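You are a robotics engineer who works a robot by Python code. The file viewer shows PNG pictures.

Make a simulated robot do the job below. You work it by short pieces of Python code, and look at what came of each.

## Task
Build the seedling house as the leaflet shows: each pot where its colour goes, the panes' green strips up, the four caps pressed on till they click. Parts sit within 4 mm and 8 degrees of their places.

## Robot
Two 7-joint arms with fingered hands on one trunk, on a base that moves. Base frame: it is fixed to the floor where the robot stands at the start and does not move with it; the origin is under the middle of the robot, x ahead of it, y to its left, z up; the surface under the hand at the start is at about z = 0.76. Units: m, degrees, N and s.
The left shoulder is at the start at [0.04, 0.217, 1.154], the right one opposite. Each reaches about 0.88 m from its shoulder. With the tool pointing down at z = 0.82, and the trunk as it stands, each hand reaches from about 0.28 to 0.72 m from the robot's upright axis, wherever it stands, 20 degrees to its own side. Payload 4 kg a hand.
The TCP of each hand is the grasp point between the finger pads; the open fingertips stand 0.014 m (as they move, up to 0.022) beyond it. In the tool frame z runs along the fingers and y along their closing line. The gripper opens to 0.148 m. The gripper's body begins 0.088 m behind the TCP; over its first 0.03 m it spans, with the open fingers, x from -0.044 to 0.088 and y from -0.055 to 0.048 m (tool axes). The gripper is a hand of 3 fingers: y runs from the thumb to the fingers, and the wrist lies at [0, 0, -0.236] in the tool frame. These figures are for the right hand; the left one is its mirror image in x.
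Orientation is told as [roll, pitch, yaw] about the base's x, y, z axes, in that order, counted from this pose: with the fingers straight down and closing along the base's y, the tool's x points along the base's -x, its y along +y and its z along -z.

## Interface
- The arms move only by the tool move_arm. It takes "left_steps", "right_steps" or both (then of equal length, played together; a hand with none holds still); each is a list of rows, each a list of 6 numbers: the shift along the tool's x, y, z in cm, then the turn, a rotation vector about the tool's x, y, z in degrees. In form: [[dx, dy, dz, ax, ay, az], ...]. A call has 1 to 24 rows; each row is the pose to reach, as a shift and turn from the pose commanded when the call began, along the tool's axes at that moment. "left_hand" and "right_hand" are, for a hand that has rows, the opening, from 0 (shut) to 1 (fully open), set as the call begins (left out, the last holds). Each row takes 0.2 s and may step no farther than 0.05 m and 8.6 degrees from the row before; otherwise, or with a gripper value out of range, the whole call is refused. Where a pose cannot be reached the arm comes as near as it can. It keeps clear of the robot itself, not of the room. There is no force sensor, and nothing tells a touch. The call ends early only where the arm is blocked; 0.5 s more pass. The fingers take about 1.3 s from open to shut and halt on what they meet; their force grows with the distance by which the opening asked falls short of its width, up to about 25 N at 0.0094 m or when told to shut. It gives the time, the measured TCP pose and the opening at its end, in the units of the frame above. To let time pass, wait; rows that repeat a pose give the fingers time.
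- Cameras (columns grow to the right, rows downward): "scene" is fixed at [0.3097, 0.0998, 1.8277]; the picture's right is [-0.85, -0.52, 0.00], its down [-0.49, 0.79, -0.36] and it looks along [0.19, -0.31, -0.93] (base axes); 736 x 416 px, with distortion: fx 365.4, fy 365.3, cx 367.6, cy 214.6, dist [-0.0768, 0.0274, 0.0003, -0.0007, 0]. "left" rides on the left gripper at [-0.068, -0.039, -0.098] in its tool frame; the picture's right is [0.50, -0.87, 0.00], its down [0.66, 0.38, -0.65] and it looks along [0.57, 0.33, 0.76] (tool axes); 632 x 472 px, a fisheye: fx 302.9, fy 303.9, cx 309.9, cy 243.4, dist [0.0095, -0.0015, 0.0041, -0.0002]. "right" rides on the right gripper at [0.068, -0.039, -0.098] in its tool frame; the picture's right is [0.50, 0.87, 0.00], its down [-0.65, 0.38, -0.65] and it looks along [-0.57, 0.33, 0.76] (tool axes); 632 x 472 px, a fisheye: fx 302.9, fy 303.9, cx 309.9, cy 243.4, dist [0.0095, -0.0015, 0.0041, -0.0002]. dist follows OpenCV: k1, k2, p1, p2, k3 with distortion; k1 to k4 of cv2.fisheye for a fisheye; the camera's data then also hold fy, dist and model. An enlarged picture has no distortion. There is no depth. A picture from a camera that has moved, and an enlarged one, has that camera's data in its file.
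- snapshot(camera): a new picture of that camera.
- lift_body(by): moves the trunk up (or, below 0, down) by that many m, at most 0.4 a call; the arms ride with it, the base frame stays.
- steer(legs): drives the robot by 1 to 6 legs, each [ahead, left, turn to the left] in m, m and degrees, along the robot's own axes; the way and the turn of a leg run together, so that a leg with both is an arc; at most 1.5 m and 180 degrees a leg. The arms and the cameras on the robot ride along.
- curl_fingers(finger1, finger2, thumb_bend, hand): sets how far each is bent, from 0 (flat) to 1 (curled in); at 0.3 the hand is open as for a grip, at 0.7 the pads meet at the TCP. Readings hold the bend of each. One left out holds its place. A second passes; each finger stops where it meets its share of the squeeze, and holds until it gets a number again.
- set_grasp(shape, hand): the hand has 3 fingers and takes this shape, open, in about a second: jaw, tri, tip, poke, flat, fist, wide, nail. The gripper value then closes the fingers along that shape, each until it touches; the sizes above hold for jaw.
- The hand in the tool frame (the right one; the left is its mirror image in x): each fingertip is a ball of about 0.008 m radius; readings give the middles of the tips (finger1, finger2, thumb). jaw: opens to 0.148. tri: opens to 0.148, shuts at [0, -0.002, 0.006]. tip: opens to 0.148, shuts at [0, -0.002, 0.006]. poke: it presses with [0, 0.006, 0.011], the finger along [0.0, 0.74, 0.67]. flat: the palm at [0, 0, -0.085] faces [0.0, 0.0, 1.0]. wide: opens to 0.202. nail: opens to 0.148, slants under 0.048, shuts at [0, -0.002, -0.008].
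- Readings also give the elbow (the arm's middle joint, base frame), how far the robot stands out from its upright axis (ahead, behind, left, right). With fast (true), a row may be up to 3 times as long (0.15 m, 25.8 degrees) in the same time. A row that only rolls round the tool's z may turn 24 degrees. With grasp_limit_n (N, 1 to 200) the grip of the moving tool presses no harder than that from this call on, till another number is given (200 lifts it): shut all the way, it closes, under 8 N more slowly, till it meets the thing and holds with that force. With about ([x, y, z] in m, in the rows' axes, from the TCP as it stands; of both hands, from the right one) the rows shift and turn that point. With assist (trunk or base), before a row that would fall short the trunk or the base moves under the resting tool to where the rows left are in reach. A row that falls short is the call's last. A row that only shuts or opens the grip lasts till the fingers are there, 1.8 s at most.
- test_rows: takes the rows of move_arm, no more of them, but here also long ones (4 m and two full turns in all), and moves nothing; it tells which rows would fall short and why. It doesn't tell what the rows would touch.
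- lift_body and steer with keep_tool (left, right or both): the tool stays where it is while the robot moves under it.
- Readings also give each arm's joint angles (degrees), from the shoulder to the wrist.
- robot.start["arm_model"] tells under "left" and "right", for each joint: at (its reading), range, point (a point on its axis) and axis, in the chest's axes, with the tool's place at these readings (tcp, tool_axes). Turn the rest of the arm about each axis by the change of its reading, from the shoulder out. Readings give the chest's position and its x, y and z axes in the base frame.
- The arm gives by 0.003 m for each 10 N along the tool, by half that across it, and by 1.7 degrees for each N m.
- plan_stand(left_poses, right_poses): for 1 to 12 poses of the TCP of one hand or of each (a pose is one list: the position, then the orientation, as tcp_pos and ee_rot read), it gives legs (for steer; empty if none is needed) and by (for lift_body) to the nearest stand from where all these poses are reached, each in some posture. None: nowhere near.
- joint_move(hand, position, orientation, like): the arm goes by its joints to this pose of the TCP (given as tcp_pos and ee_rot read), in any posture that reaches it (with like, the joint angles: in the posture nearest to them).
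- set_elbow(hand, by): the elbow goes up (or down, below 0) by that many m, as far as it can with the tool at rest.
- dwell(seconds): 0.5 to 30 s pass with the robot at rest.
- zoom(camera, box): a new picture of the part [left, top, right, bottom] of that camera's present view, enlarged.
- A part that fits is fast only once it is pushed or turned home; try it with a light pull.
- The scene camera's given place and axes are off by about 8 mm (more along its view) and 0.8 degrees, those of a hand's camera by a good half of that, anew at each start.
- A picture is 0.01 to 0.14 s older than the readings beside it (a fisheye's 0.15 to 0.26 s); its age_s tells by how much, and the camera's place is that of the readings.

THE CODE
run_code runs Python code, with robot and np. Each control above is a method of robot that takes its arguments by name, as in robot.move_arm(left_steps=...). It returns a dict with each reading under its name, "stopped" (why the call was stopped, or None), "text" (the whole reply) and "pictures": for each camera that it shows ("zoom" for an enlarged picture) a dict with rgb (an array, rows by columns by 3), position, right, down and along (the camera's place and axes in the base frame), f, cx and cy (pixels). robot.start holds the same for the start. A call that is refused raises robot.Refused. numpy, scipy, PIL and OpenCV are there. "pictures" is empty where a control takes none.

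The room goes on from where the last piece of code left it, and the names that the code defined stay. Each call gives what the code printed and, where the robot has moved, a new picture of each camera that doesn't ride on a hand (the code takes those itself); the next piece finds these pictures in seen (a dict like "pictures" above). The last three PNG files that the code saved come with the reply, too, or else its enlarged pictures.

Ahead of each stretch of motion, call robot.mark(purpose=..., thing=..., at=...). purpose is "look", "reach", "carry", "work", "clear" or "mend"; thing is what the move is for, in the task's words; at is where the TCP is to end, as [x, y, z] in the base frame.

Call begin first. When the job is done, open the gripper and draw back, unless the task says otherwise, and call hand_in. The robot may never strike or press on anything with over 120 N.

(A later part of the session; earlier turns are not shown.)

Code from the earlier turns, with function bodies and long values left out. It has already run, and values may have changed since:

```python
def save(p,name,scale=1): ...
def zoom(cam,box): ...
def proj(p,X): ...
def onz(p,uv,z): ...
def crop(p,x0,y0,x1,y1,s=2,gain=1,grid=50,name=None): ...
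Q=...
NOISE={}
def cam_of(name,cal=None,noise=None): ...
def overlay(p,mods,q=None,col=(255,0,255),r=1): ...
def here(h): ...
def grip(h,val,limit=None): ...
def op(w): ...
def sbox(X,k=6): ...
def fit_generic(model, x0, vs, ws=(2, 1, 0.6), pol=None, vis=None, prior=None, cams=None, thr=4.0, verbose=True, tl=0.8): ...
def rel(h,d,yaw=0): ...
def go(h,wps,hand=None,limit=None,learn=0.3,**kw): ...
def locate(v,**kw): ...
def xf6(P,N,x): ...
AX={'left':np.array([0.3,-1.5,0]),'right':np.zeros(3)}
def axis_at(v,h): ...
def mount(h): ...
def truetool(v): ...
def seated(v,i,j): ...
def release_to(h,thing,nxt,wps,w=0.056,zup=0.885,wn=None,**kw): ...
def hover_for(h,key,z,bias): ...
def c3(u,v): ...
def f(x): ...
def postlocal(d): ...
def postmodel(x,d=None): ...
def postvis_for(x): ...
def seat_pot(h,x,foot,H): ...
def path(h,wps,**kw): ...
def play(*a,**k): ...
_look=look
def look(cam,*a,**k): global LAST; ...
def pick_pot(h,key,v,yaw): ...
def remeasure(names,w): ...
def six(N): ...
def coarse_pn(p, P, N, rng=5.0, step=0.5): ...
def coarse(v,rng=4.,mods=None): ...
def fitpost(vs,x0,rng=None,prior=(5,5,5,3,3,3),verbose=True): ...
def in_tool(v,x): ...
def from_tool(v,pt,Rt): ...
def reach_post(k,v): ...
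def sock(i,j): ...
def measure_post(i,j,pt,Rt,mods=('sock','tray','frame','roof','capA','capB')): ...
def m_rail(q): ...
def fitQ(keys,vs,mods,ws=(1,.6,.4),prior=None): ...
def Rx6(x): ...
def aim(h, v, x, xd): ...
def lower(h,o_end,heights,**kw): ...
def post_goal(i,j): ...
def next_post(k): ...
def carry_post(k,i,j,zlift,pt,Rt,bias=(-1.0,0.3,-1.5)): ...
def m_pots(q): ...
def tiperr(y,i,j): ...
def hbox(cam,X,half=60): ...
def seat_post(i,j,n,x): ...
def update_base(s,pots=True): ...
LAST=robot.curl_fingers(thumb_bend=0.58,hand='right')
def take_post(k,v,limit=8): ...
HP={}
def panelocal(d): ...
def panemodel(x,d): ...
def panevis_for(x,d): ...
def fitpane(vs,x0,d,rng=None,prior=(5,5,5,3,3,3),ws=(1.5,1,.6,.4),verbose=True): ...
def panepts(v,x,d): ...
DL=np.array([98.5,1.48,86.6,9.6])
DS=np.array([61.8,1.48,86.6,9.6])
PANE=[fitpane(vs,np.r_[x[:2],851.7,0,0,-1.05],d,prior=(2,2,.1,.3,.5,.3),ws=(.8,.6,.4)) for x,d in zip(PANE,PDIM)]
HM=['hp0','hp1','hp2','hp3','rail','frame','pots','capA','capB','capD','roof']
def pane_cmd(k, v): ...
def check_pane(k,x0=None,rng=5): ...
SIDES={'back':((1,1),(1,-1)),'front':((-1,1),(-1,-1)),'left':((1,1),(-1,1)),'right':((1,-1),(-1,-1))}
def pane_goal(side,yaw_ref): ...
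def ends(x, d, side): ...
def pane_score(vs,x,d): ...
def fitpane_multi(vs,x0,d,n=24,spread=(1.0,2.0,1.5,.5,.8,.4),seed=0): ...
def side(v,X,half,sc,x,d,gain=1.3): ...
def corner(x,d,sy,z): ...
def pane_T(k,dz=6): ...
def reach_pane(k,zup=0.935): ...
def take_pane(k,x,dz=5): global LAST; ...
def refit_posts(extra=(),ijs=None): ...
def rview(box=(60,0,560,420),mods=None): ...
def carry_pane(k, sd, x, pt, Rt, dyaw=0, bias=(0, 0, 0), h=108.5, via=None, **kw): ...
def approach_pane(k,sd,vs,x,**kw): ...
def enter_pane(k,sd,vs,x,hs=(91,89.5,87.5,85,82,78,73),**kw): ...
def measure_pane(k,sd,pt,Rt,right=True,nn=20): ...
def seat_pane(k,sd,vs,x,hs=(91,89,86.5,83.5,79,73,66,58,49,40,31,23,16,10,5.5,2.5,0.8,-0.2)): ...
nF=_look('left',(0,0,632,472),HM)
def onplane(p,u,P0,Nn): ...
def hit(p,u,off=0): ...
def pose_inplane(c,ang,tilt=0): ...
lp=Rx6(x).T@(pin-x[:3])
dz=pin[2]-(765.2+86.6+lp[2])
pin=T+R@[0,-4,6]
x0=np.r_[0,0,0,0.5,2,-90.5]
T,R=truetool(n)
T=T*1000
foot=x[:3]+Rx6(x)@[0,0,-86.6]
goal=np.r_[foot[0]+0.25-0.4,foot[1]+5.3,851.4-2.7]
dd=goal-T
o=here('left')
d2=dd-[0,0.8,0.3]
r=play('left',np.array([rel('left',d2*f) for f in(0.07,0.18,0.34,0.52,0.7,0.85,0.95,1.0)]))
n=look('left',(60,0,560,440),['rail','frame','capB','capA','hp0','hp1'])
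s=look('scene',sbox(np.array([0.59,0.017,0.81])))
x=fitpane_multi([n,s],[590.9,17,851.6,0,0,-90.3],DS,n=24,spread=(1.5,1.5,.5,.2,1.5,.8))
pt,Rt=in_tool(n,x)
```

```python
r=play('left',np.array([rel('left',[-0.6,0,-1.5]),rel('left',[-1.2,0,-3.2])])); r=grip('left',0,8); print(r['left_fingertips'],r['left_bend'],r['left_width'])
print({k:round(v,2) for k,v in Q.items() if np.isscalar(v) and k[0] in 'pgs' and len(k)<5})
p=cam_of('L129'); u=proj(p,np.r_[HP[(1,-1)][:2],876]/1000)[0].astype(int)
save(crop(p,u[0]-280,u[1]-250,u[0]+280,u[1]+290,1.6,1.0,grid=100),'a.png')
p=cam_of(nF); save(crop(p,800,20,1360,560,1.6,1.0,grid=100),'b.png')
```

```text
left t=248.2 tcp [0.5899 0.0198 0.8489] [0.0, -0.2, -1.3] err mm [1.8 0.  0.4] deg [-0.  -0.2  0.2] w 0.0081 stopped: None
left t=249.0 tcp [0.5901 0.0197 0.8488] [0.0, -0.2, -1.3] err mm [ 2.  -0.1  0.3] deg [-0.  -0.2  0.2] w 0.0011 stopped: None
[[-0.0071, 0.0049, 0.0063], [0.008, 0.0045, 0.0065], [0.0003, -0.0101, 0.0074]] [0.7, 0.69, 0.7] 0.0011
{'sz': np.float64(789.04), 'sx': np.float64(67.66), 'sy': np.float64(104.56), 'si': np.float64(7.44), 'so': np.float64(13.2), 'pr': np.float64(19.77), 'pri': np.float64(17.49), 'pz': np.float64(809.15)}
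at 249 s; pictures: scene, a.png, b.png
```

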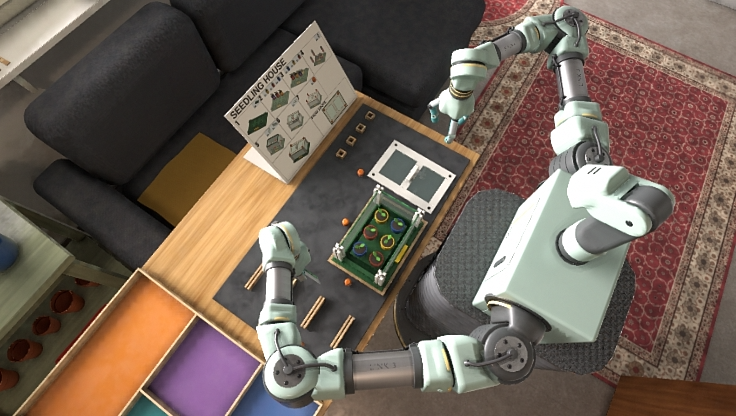

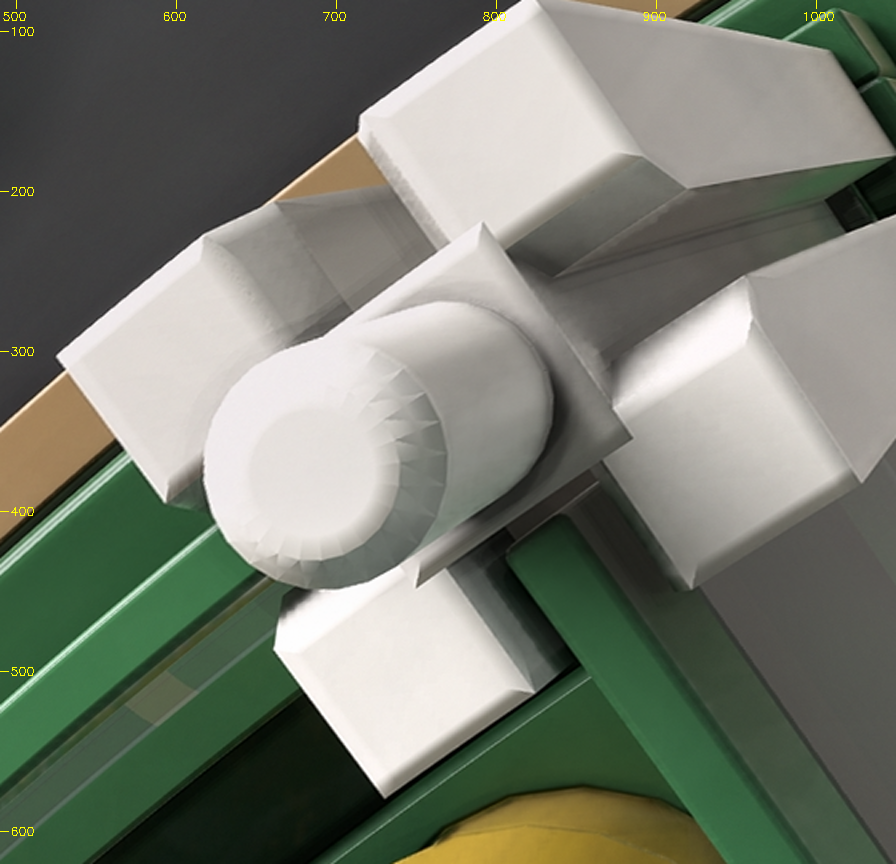

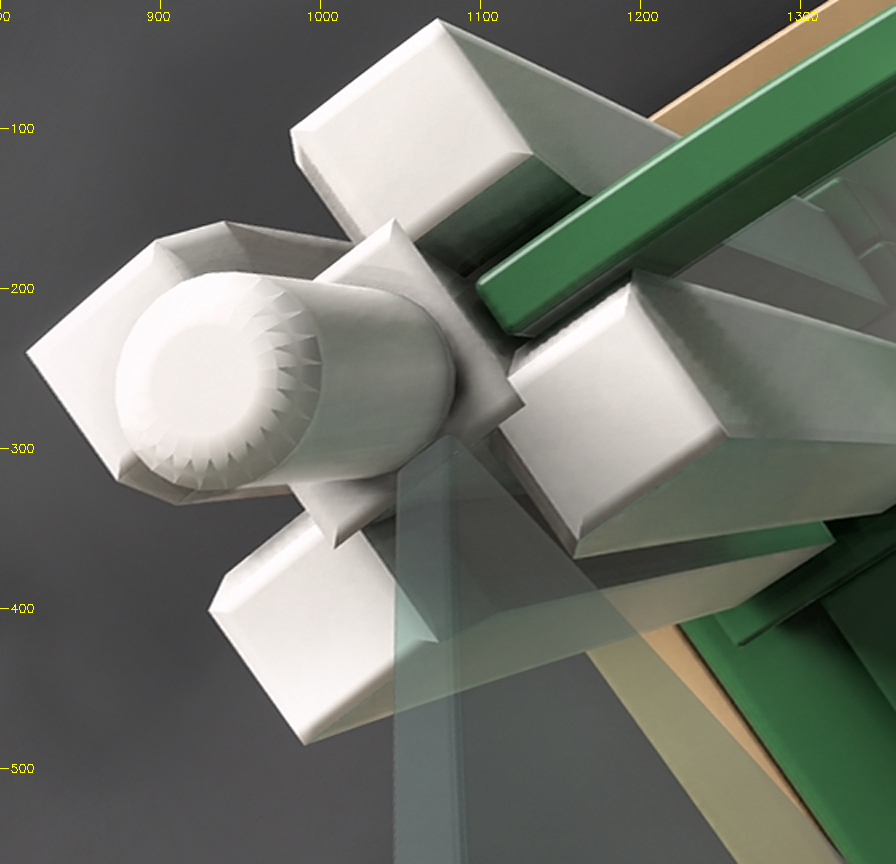

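```python
p=cam_of('L129')
for z in(877.0,878.0):
    cs=np.array([np.array(onz(p,u,z/1000)).reshape(-1)*1000 for u in[(793,221),(885,353.5),(751,447)]]); print(z,cs.round(2),np.linalg.norm(cs[0]-cs[1]).round(2),np.linalg.norm(cs[1]-cs[2]).round(2),'centre',((cs[0]+cs[2])/2).round(2))
print(HP[(1,-1)].round(2))
print('pane end',np.array([np.array(onz(p,u,0.8757)).reshape(-1)*1000 for u in[(807,424),(844,402)]]).round(2))
n=look('left',(60,0,560,440),['rail','frame','capB','capA','hp0','hp1']); locate(n)
s=look('scene',sbox(np.array([0.59,0.017,0.81])))
x=fitpane_multi([n,s],x,DS,n=12,spread=(1,1,.5,.2,1,.5))
def fitdims(vs,x,d):
    def model(y):
        dd=d.copy(); dd[0]=y[6]; dd[2]=y[7]; return xf6(*panelocal(dd)[:2],y[:6])
    return fit_generic(model,np.r_[x,d[0],d[2]],[cam_of(v) for v in vs],ws=(.8,.5,.4),vis=panevis_for(x,d),thr=1.5,prior=(3,3,3,3,3,3,2,2))
y=fitdims([n,s],x,DS)
y=fitdims(['L125','S126','S127','R128'],np.array([448.37,-282.64,967.7,-0.14,-0.11,-90.61]),DS)
y=fitdims(['L121','S122','S123','R124'],np.array([449.58,-279.79,982.9,0.11,0.26,-91.39]),DS)
y=fitdims(['L140','S142'],np.array([451.31,-73.45,967.69,-0.29,0.17,-91.16]),DS)
y=fitdims(['L108','S109','R111'],np.array([382.04,-176.92,967.4,-0.22,0.19,-1.01]),DL)
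save(overlay(cam_of(n),[panepts(n,x,DS)],r=2),'a.png',0.3)
```

```text
877.0 [[ 519.52 -289.37  877.  ]
 [ 509.85 -289.06  877.  ]
 [ 510.11 -279.24  877.  ]] 9.68 9.82 centre [ 514.82 -284.31  877.  ]
878.0 [[ 519.41 -289.6   878.  ]
 [ 509.84 -289.29  878.  ]
 [ 510.1  -279.58  878.  ]] 9.57 9.71 centre [ 514.76 -284.59  878.  ]
[ 515.07 -284.14  876.9    -0.09    0.06   -2.6 ]
pane end [[ 509.16 -282.43  875.7 ]
 [ 508.91 -285.05  875.7 ]]
L155 offset [-4.44 -0.84  2.5  -0.11  0.05  0.18] n 183 med 0.48 inl 0.91
  true - read (world mm) [ 1.47  4.32 -2.43]
118.4 [590.67  17.31 852.21   0.53   2.18 -91.63]
116.5 [590.82  17.31 852.18   0.44   2.18 -91.61]
116.4 [590.79  17.3  852.2    0.46   2.19 -91.62]
116.3 [590.79  17.3  852.2    0.46   2.18 -91.62]
fit [590.42  17.4  851.91   0.5    2.15 -91.65  62.05  86.39] sd [0.09 0.05 0.14 0.06 0.05 0.04 0.07 0.39] n [88, 67] med 0.45 inl 0.87
fit [ 448.43 -282.61  967.57   -0.2    -0.13  -90.59   61.77   86.41] sd [0.05 0.03 0.05 0.05 0.03 0.03 0.04 0.07] n [85, 87, 86, 61] med 0.43 inl 0.80
fit [ 449.59 -279.74  982.68    0.08    0.23  -91.37   61.8    86.35] sd [0.05 0.03 0.08 0.04 0.03 0.03 0.04 0.09] n [85, 87, 89, 42] med 0.53 inl 0.81
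fit [451.02 -73.48 967.72   0.04   0.11 -91.27  62.05  85.48] sd [0.06 0.04 0.12 0.06 0.04 0.04 0.05 0.34] n [86, 75] med 0.53 inl 0.80
fit [ 382.06 -176.98  967.43   -0.14    0.21   -1.03   98.39   86.6 ] sd [0.04 0.15 0.18 0.1  0.04 0.02 0.1  0.24] n [82, 39, 44] med 0.45 inl 0.90
at 249 s; pictures: scene, a.png
```

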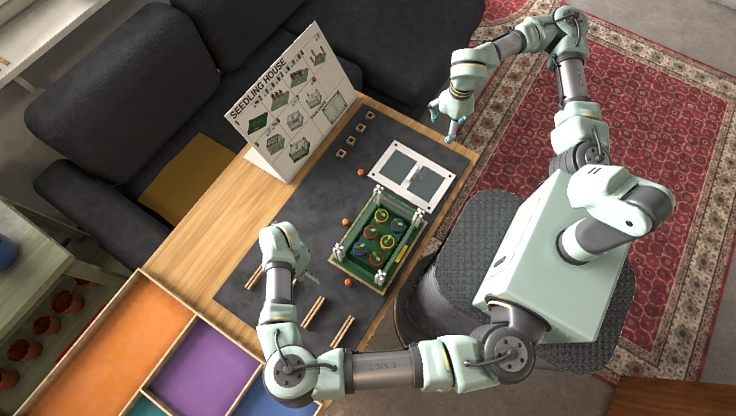

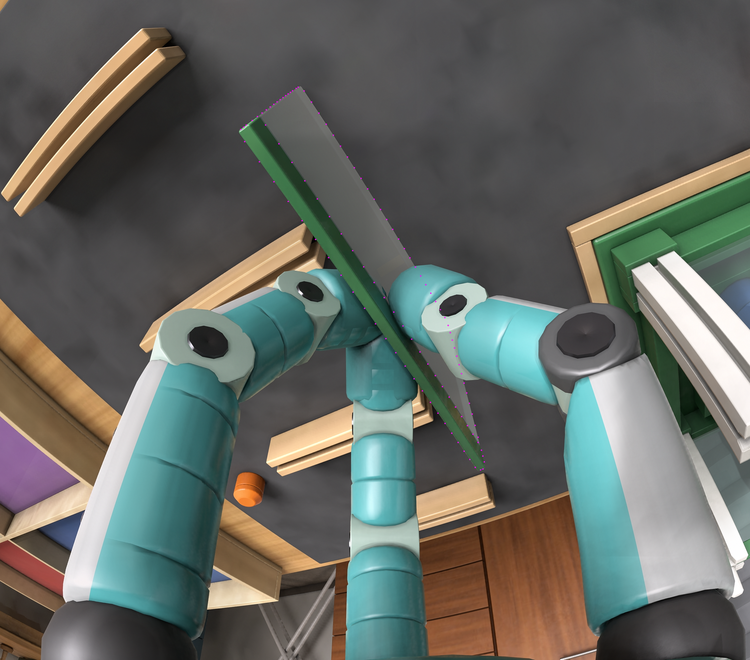

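```python
x=fitpane([n,s],[590.6,17.35,852.0,0.5,2.17,-91.63],DS,ws=(.6,.4)); pt,Rt=in_tool(n,x)
new=dict(refit_posts()); HP.update(new)
s0=look('scene',sbox(np.array([0.45,-0.178,0.80]),3.6)); update_base(s0)
print({k:v.round(2) for k,v in HP.items()})
PANE2=PANE[2].copy(); PANE[2]=x.copy()
vs,x=carry_pane(2,'left',x,pt,Rt,dyaw=0,bias=np.array([-2.3,-3.2,2.5]),right=False)
```

```text
fit [590.67  17.31 852.19   0.48   2.19 -91.62] sd [0.06 0.04 0.11 0.06 0.03 0.03] n [89, 67] med 0.53 inl 0.85
fit [519.31 -75.19 876.74   0.02   0.15  -1.46] sd [0.09 0.07 0.1  0.07 0.09 0.29] n [157] med 0.44 inl 0.95
(1, 1) [-0.17 -0.19  0.01  0.01  0.04  0.  ]
fit [383.84 -72.71 876.93  -0.02   0.14  -1.56] sd [0.06 0.06 0.1  0.08 0.07 0.24] n [158] med 0.38 inl 0.89
(-1, 1) [-0.12 -0.38  0.    0.01  0.02 -0.04]
fit [ 379.81 -281.83  876.82   -0.21    0.13   -1.47] sd [0.08 0.09 0.1  0.11 0.09 0.29] n [156] med 0.60 inl 0.81
(-1, -1) [-0.05 -0.03 -0.   -0.04 -0.02 -0.09]
fit [ 515.59 -284.37  876.91   -0.1     0.02   -2.04] sd [0.08 0.09 0.1  0.1  0.09 0.31] n [157] med 0.69 inl 0.83
(1, -1) [ 0.52 -0.23  0.   -0.   -0.04  0.56]
fit [ 450.09 -178.41   -1.07] sd [0.08 0.07 0.06] n [240] med 1.66 inl 0.53
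{(1, 1): array([519.31, -75.19, 876.74,   0.02,   0.15,  -1.46]), (-1, 1): array([383.84, -72.71, 876.93,  -0.02,   0.14,  -1.56]), (-1, -1): array([ 379.81, -281.83,  876.82,   -0.21,    0.13,   -1.47]), (1, -1): array([ 515.59, -284.37,  876.91,   -0.1 ,    0.02,   -2.04])}
[ 0.4489 -0.0725  0.9814] [-2.2001  0.3899 -0.8916]
left t=251.9 tcp [ 0.4491 -0.0717  0.9836] [-2.1, 0.5, -0.8] err mm [0.2 0.8 2.2] deg [0.1  0.11 0.09] w 0.0019 stopped: None
L162 offset [-4.49 -2.19  3.1   0.02  0.04 -0.01] n 529 med 0.57 inl 0.84
  true - read (world mm) [ 1.94  3.91 -3.93]
144.2 [451.37 -74.38 984.57  -0.02   0.73 -90.99]
143.4 [451.38 -74.37 984.45  -0.05   0.73 -90.97]
143.2 [451.36 -74.41 984.66   0.01   0.75 -91.02]
142.9 [451.28 -74.43 984.75   0.08   0.75 -91.05]
from tool [451.32 -74.25 984.98  -0.16   0.1  -90.96] ends [[-0.74, -0.22, 21.15], [-0.62, -0.22, 21.2]]
at 252 s; pictures: scene, a.png, b.png
```

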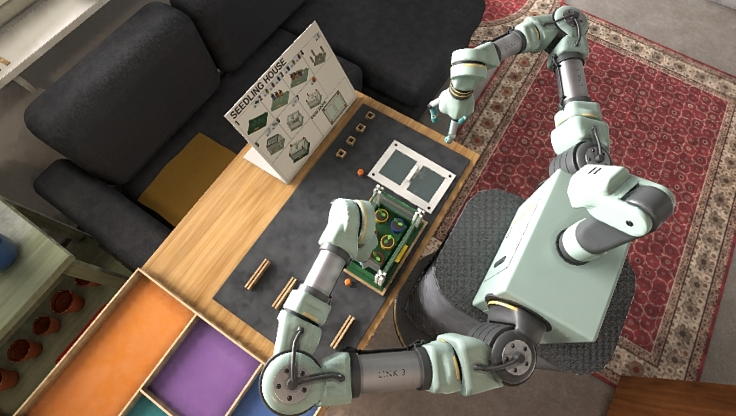

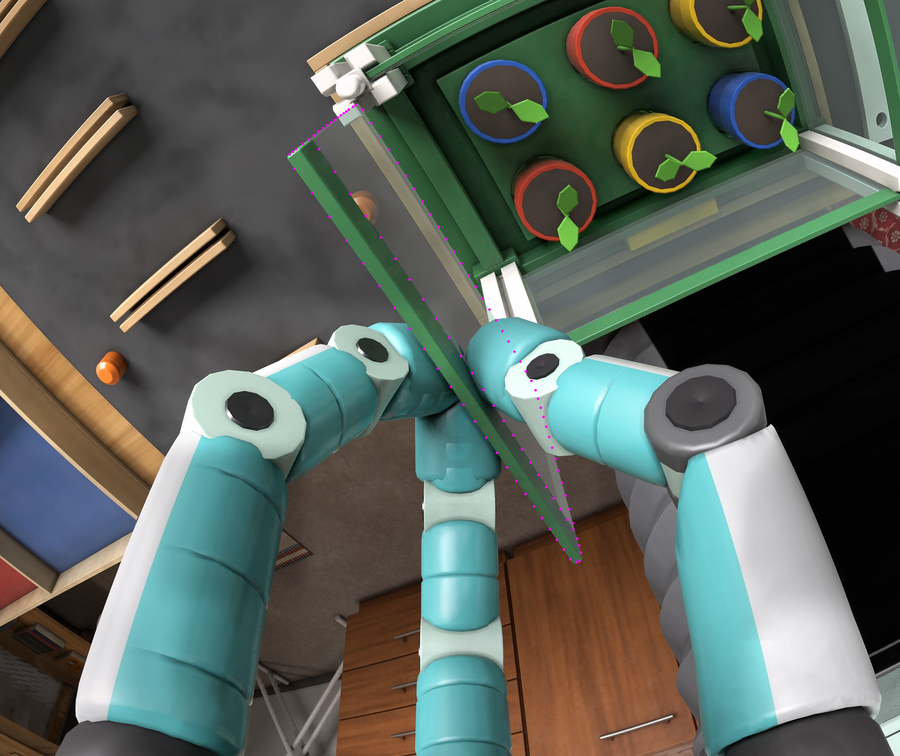

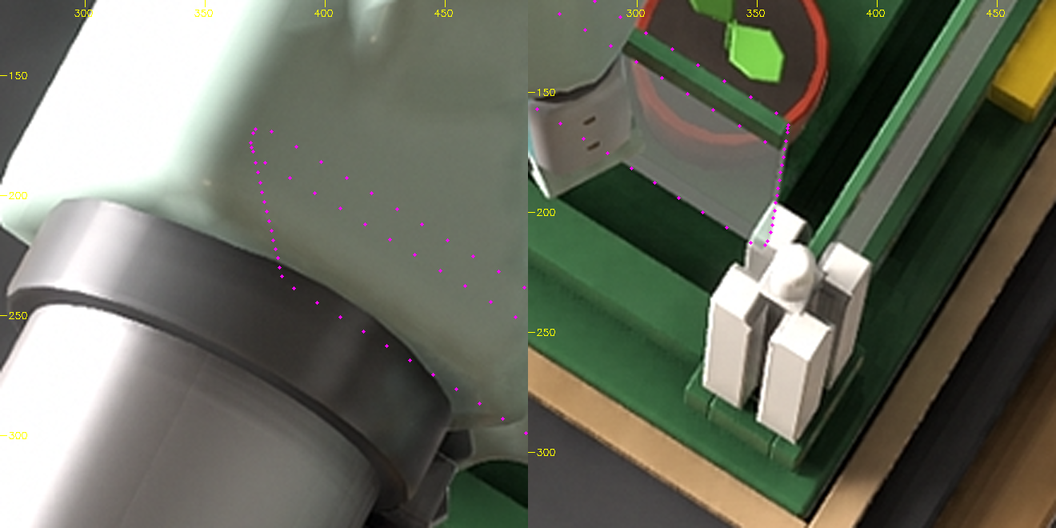

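```python
Q['bx'],Q['by'],Q['byaw']=449.65,-178.42,-1.07
print(here('left').round(4), LAST['left_tcp_pos'], LAST['time_s'])
n=vs[0]; g=pane_goal('left',x[5]); oe=aim('left',n,x,g); pt,Rt=in_tool(n,x); print(oe.round(4))
robot.mark(purpose='carry',thing='short pane',at=[float(a) for a in oe[:3]])
lower('left',oe,[107,102,97,93,90.6])
vs,x=measure_pane(2,'left',pt,Rt,right=False,nn=12)
def corner_view(vs,x,d,ij,sg,half=120,sc=4):
    c=x[:3]+Rx6(x)@[0,sg*d[0],-d[2]]
    v=vs[0]; p=cam_of(v); u=proj(p,c/1000)[0].astype(int)
    raw=crop(p,u[0]-half,u[1]-half,u[0]+half,u[1]+half,sc,1.0,grid=50); return raw
save(corner_view(vs,x,DS,(1,1),1),'a.png')
p=cam_of(vs[2]); u=proj(p,np.r_[HP[(-1,1)][:2],880]/1000)[0].astype(int)
save(np.hstack([crop(p,u[0]-45,u[1]-45,u[0]+35,u[1]+35,8,1.0,grid=20),side(vs[2],np.r_[HP[(-1,1)][:2],880]/1000,(40,40),8,x,DS,1.0)]),'b.png')
```

```text
[ 0.4489 -0.0725  0.9814 -2.2001  0.3899 -0.8916] [0.4492, -0.0716, 0.9836] 252.4
[ 0.4491 -0.0721  0.8724 -2.9304  0.3694 -0.9532]
left t=253.8 tcp [ 0.449  -0.0731  0.9657] [-3.0, 0.6, -0.8] err mm [-0.1 -1.   2.7] deg [-0.07  0.23  0.15] w 0.0019 stopped: None
L165 offset [-2.96 -1.54  0.46 -0.03  0.18  0.05] n 485 med 0.50 inl 0.85
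  true - read (world mm) [ 2.24  2.03 -1.49]
136.0 [450.66 -74.18 966.45  -0.15  -0.05 -90.99]
128.9 [451.15 -74.11 966.12  -0.46  -0.09 -90.88]
128.7 [451.14 -74.12 966.17  -0.45  -0.08 -90.89]
128.5 [451.14 -74.11 966.14  -0.45  -0.08 -90.88]
from tool [451.12 -74.15 966.51  -0.22  -0.12 -90.97] ends [[0.25, -1.13, 2.89], [0.39, -1.13, 3.21]]
at 254 s; pictures: scene, a.png, b.png
```

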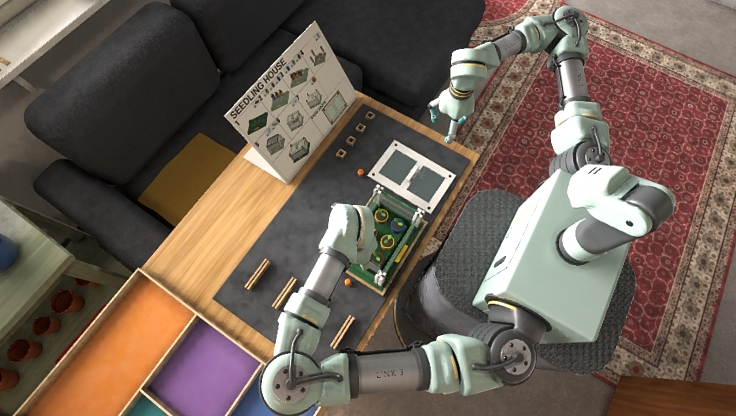

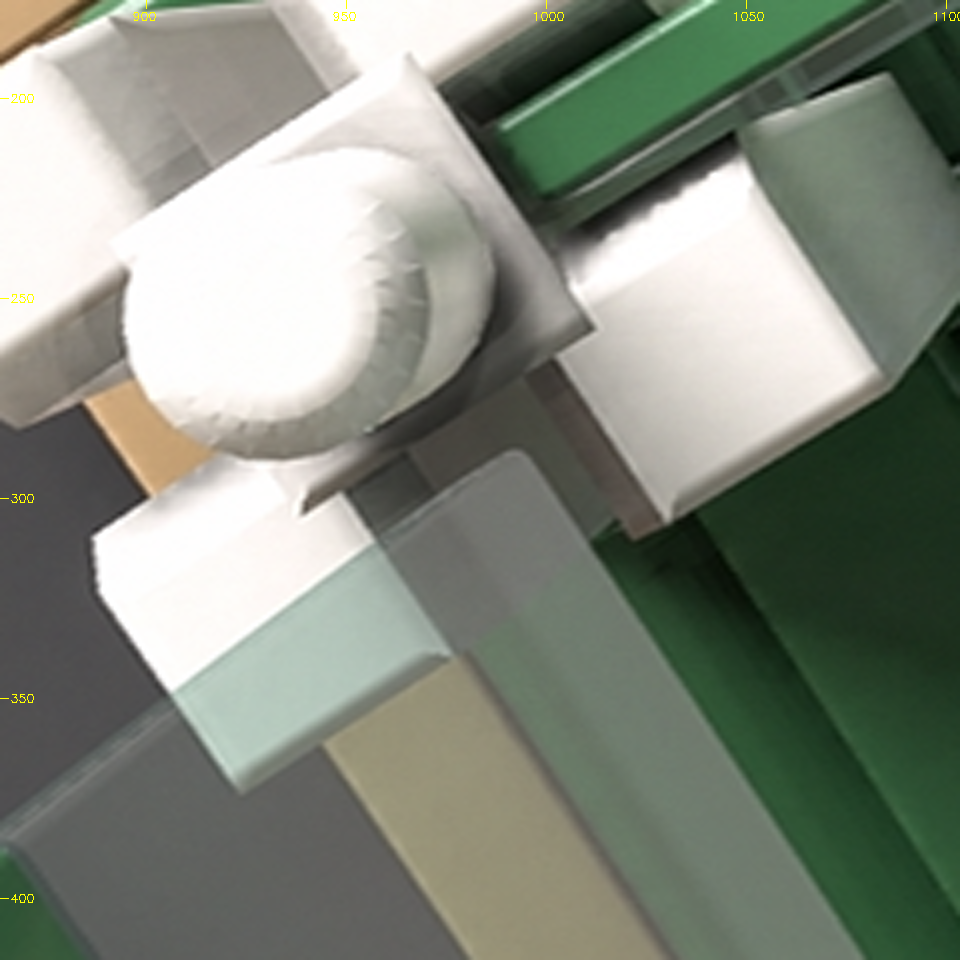

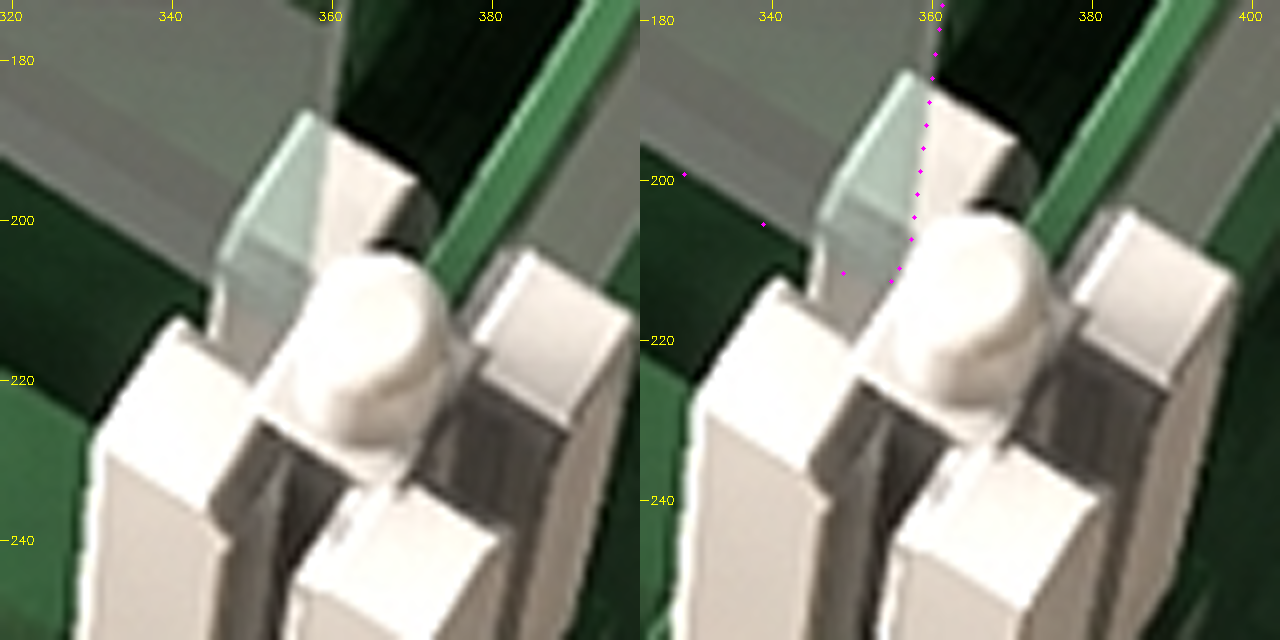

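```python
play('left',np.array([rel('left',[0.6,0.3,-1.2])]))
def gaps():
    n=look('left',(130,0,290,130),[]); p=cam_of(n); NOISE[n]=NOISE[vs[0]].copy()
    a=crop(p,860-5*30*0-350,180,1100-350,420,3,1.0,grid=50) if False else None
    s=look('scene',sbox(np.r_[HP[(-1,1)][:2],906]/1000)); ps=cam_of(s); u=proj(ps,np.r_[HP[(-1,1)][:2],880]/1000)[0].astype(int)
    save(np.hstack([crop(p,500,160,740,400,3,1.0,grid=50),crop(ps,u[0]-45,u[1]-45,u[0]+35,u[1]+35,9,1.0,grid=20)]),'a.png'); return n,s
n_,s_=gaps()
```

```text
left t=254.9 tcp [ 0.4489 -0.0716  0.9622] [-3.0, 0.6, -0.8] err mm [-0.8  0.2  0.4] deg [-0.07  0.23  0.15] w 0.0019 stopped: None
at 255 s; pictures: scene, a.png
```

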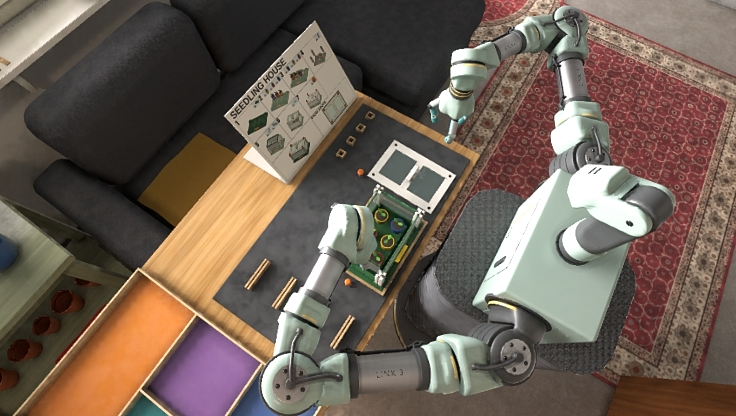

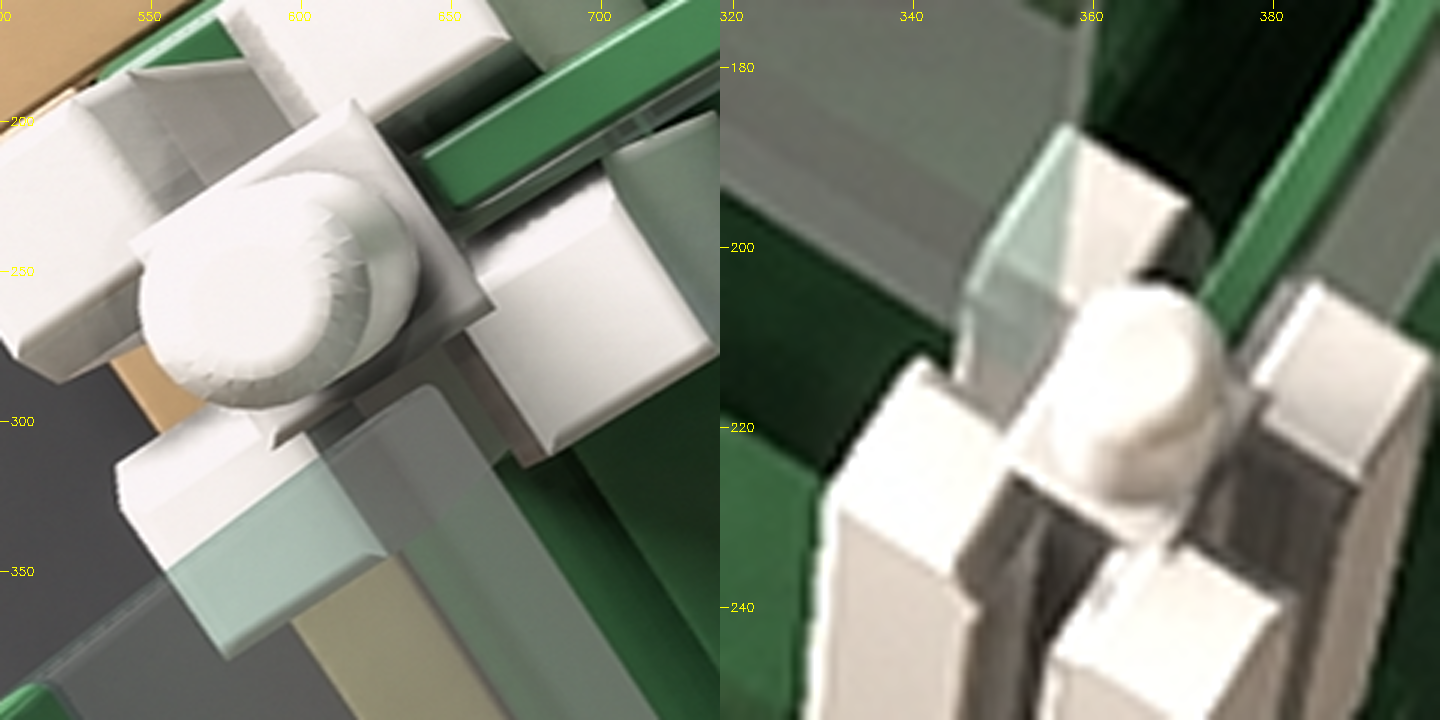

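```python
play('left',np.array([rel('left',[0,0,-z]) for z in(1.2,2.8,4.8,7.5)]))
n_,s_=gaps()
n=_look('left',(60,0,560,420),HM); locate(n); x1=from_tool(n,pt,Rt); print(x1.round(2),ends(x1,DS,'left'))
save(overlay(cam_of(n),[panepts(n,x1,DS)],r=3),'b.png',0.36)
```

```text
left t=256.5 tcp [ 0.4487 -0.0716  0.954 ] [-3.0, 0.5, -0.8] err mm [-1.   0.2 -0.3] deg [-0.07  0.13  0.15] w 0.0019 stopped: None
L172 offset [-4.07 -1.43  2.05 -0.06  0.04  0.03] n 460 med 0.54 inl 0.84
  true - read (world mm) [ 1.83  3.5  -2.69]
[452.16 -73.28 956.97  -0.18  -0.1  -90.96] [[-0.62  0.29 -6.63]
 [-0.44  0.29 -6.24]]
at 257 s; pictures: scene, a.png, b.png
```

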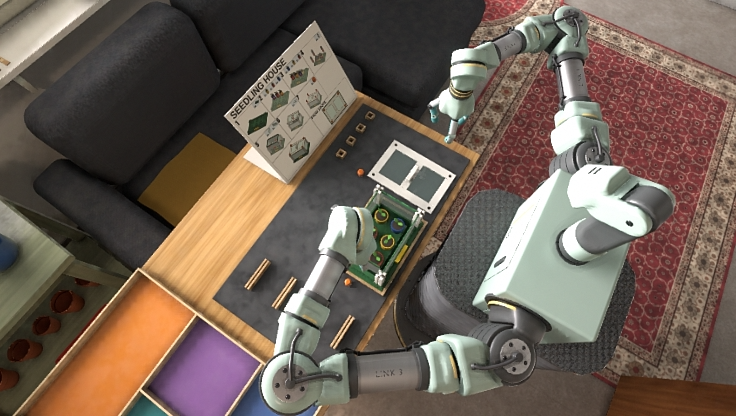

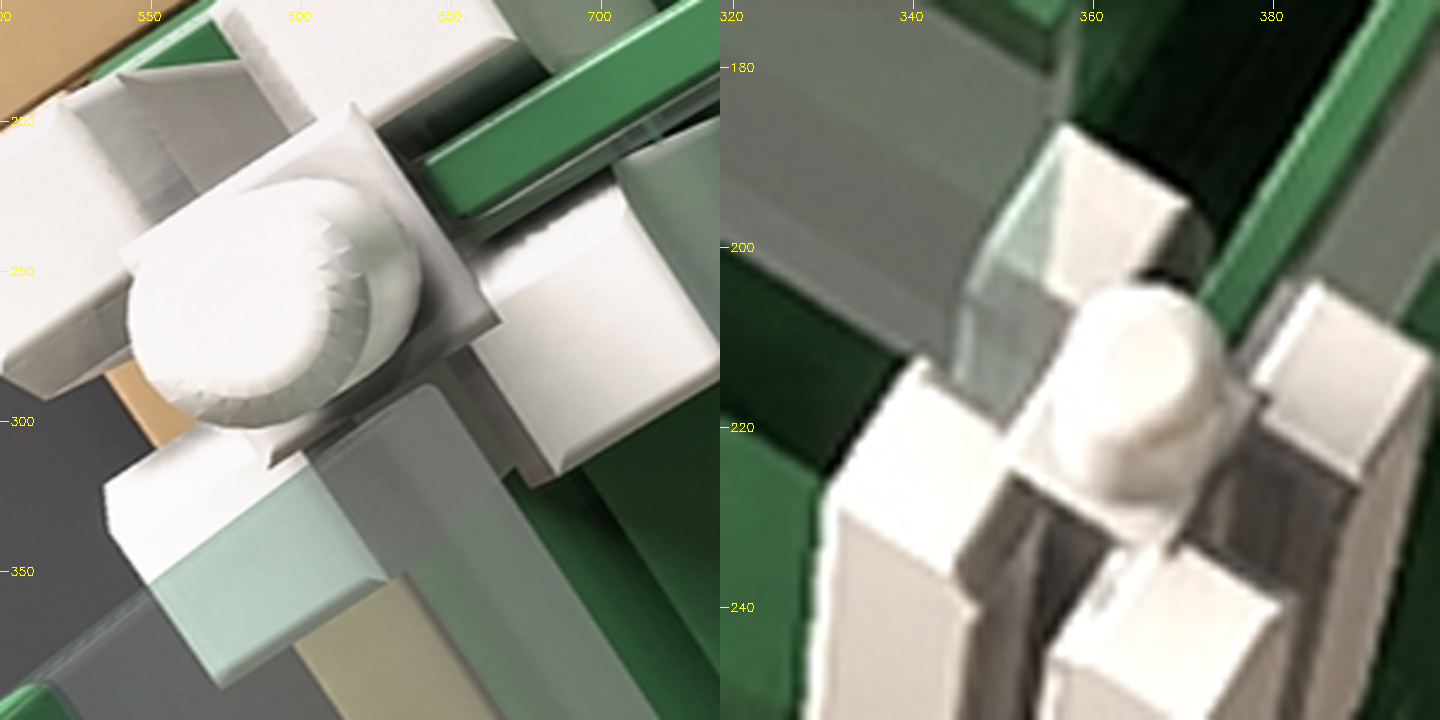

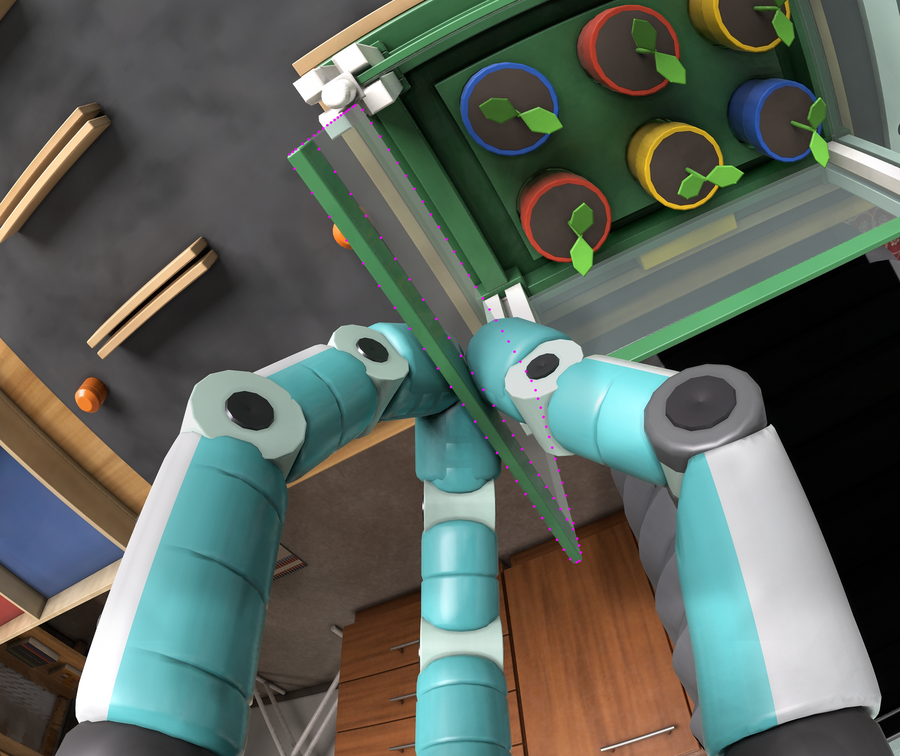

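```python
play('left',np.array([rel('left',[-0.35*min(1,z/15),-0.4*min(1,z/15),-z]) for z in(3,8,15,23,32,41,50,58,65,71,75.5,78.5,80.3,81.3)]))
n=look('left',(60,0,560,420),HM); locate(n); x1=from_tool(n,pt,Rt); print(x1.round(2),pane_goal('left',-91).round(2))
save(overlay(cam_of(n),[panepts(n,x1,DS)],r=3),'b.png',0.4)
```

```text
left t=260.2 tcp [ 0.4493 -0.0717  0.8737] [-3.0, 0.5, -0.8] err mm [-0.   0.5  0.7] deg [-0.07  0.13  0.15] w 0.0019 stopped: None
L173 offset [-3.5  -1.35  0.6  -0.08  0.1   0.12] n 392 med 0.68 inl 0.84
  true - read (world mm) [ 2.31  2.62 -1.49]
[451.79 -73.42 876.61  -0.21  -0.08 -90.96] [451.57 -73.95 875.68   0.     0.   -91.05]
at 261 s; pictures: scene, b.png
```

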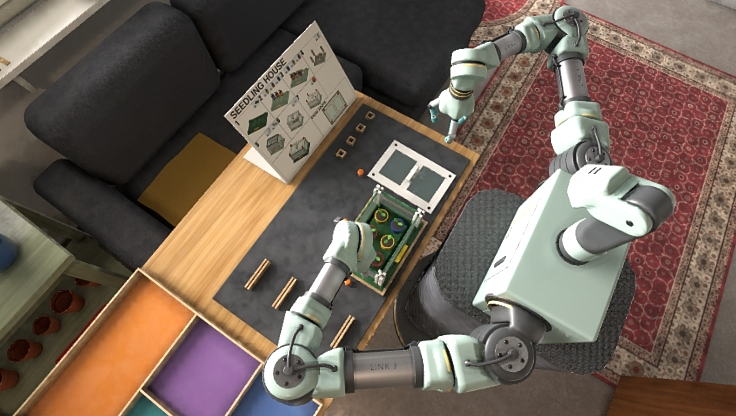

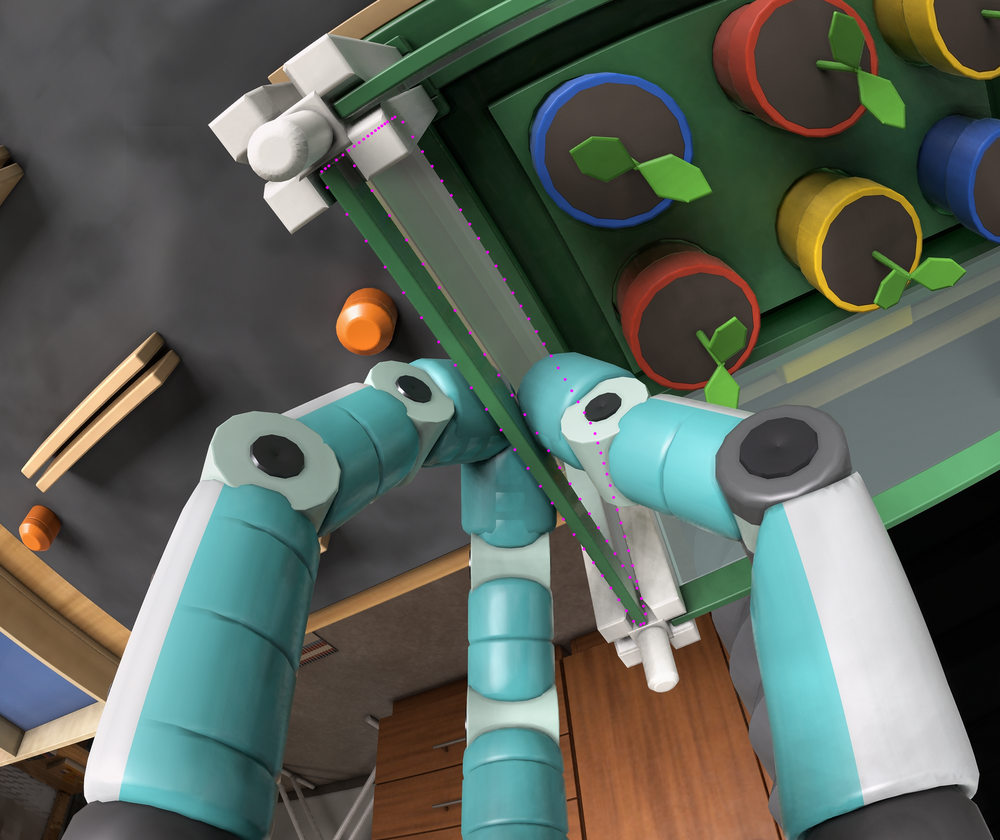

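```python
p0=here('left')[:3]
robot.mark(purpose='clear',thing='short pane',at=[float(p0[0]),float(p0[1]),0.93])
r=grip('left',op(0.04)); print(r['left_bend'])
assert max(r['left_bend'])<0.62
robot.mark(purpose='reach',thing='cap',at=[0.478,0.19,0.782])
go('left',[([p0[0],p0[1],0.935],here('left')[3:]),([0.475,0.15,0.935],100)],blend=[0.025],learn=0,vstart=0.012,vend=0.01)
n=look('left',(0,0,632,472),HM+['capC']); locate(n); LW=n
save(overlay(cam_of(n),['capC','capB'],r=2),'a.png',0.4)
s=look('scene',sbox(np.array([0.45,-0.178,0.83]),3.6)); save(cam_of(s)['rgb'],'b.png',1.8)
new=dict(refit_posts())
```

```text
left t=262.1 tcp [ 0.4493 -0.0716  0.8739] [-3.0, 0.5, -0.8] err mm [-0.   0.6  0.9] deg [-0.07  0.13  0.15] w 0.0411 stopped: None
[0.59, 0.59, 0.59]
left t=266.1 tcp [0.4757 0.1516 0.9356] [0.0, -0.1, 100.0] err mm [0.7 1.6 0.6] deg [0.1  0.02 0.  ] w 0.041 stopped: None
L174 offset [-0.7   0.3   1.67  0.06  0.15 -0.04] n 730 med 0.84 inl 0.67
  true - read (world mm) [-1.11 -1.   -1.06]
fit [519.29 -75.18 876.74   0.02   0.13  -1.51] sd [0.08 0.07 0.1  0.08 0.09 0.29] n [157] med 0.51 inl 0.87
(1, 1) [-0.02  0.02  0.   -0.   -0.02 -0.06]
fit [383.77 -72.71 876.93  -0.01   0.13  -1.76] sd [0.07 0.07 0.1  0.09 0.07 0.26] n [158] med 0.50 inl 0.94
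(-1, 1) [-0.06  0.01  0.    0.01 -0.01 -0.2 ]
fit [ 379.78 -281.84  876.82   -0.18    0.13   -1.59] sd [0.08 0.09 0.1  0.11 0.08 0.27] n [155] med 0.58 inl 0.83
(-1, -1) [-0.03 -0.01 -0.    0.03 -0.   -0.12]
fit [ 515.59 -284.36  876.91   -0.1     0.01   -2.  ] sd [0.08 0.09 0.1  0.1  0.09 0.31] n [157] med 0.70 inl 0.83
(1, -1) [ 0.    0.    0.    0.   -0.    0.04]
at 267 s; pictures: scene, a.png, b.png
```

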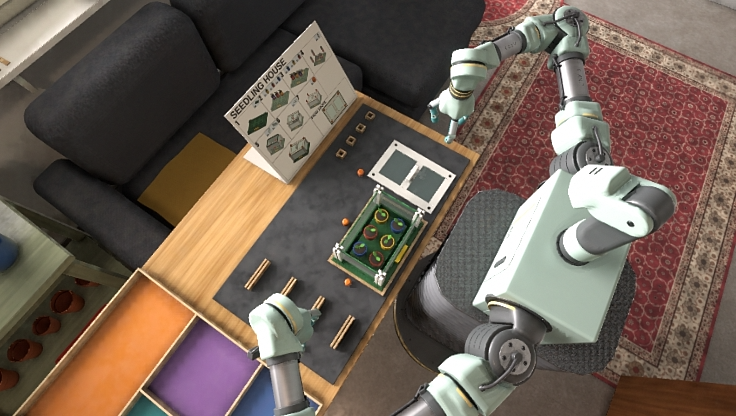

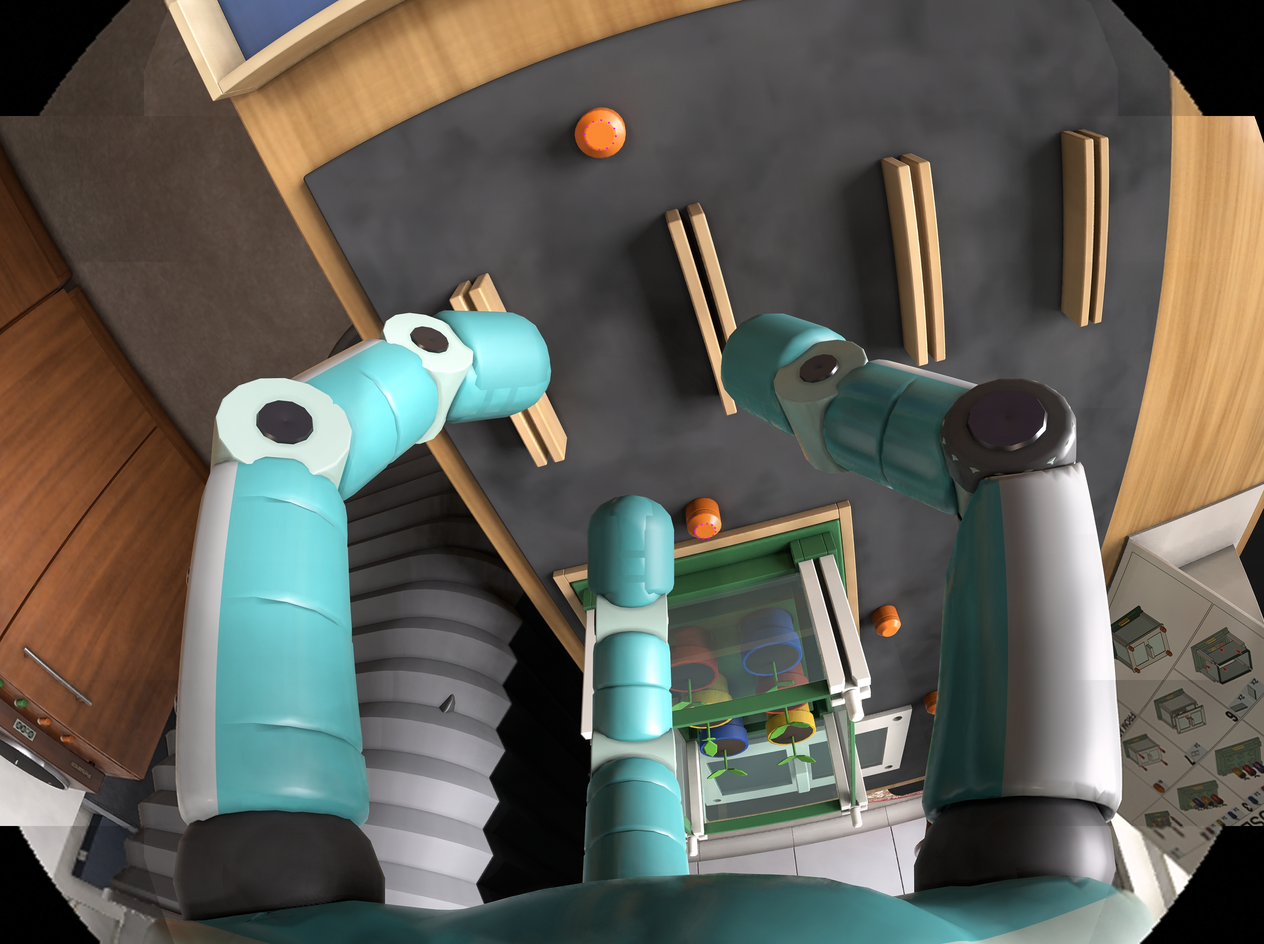

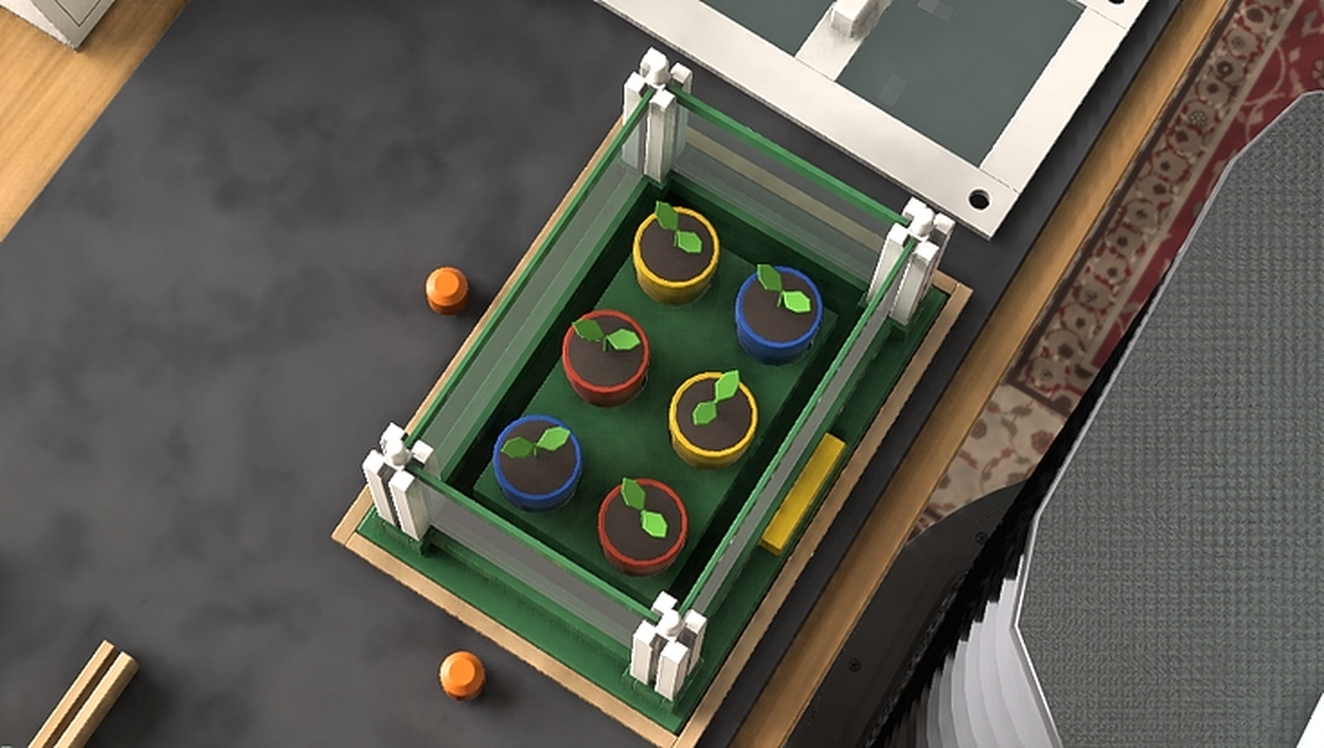

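```python
HP.update(new)
for sd in SIDES:
    d=DL if sd in('back','front') else DS; g=pane_goal(sd,0 if d is DL else -91)
    ss=look('scene',sbox(g[:3]/1000-[0,0,0.02],5))
    def mtop(y,g=g,d=d):
        xx=g.copy(); xx[2]+=y[0]; xx[3]+=y[1]; P,N,F,K=panelocal(d); m=(K!=1)&(abs(P[:,1])<d[0]-9); return xf6(P[m],N[m],xx)
    def vv(p,P,N,g=g,d=d):
        Pl,Nl,F,K=panelocal(d); m=(K!=1)&(abs(Pl[:,1])<d[0]-9); Pa,Na=panemodel(g,d); return panevis_for(g,d)(p,Pa,Na)[m]
    print(sd,end=' '); fit_generic(mtop,[0,0],[cam_of(ss),cam_of(LW)],ws=(1.5,1,.6),vis=vv,thr=2)
z=zoom('scene',(215,15,375,185)); save(z['rgb'],'a.png',2)
sr=look('scene',sbox(np.array([0.4715,-0.427,0.775]),5)); save(overlay(cam_of(sr),['roof'],r=1),'b.png',1.6)
print({k:round(float(Q[k]),2) for k in Q if k[0]=='r' and np.isscalar(Q[k])})
```

```text
back fit [-1.28  0.89] sd [0.25 0.31] n [44, 22] med 0.81 inl 0.92
front fit [ 0.09 -0.24] sd [0.29 0.22] n [22, 5] med 0.59 inl 0.89
left fit [ 0.05 -0.06] sd [0.04 0.08] n [40, 32] med 0.30 inl 0.96
right fit [-0.25  0.01] sd [0.04 0.07] n [40, 40] med 0.30 inl 1.00
{'rx': 471.47, 'ry': -426.88, 'ryaw': -2.78, 'rz': 770.99, 'ra': 119.48, 'rb': 81.63, 'rsx': 67.72, 'rsy': 104.59, 'rr': 5.17, 'redBx': 628.04, 'redBy': -8.02, 'redAx': 597.16, 'redAy': -291.21, 'rw': 5.84, 'rlz': 789.08}
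at 267 s; pictures: a.png, b.png
```

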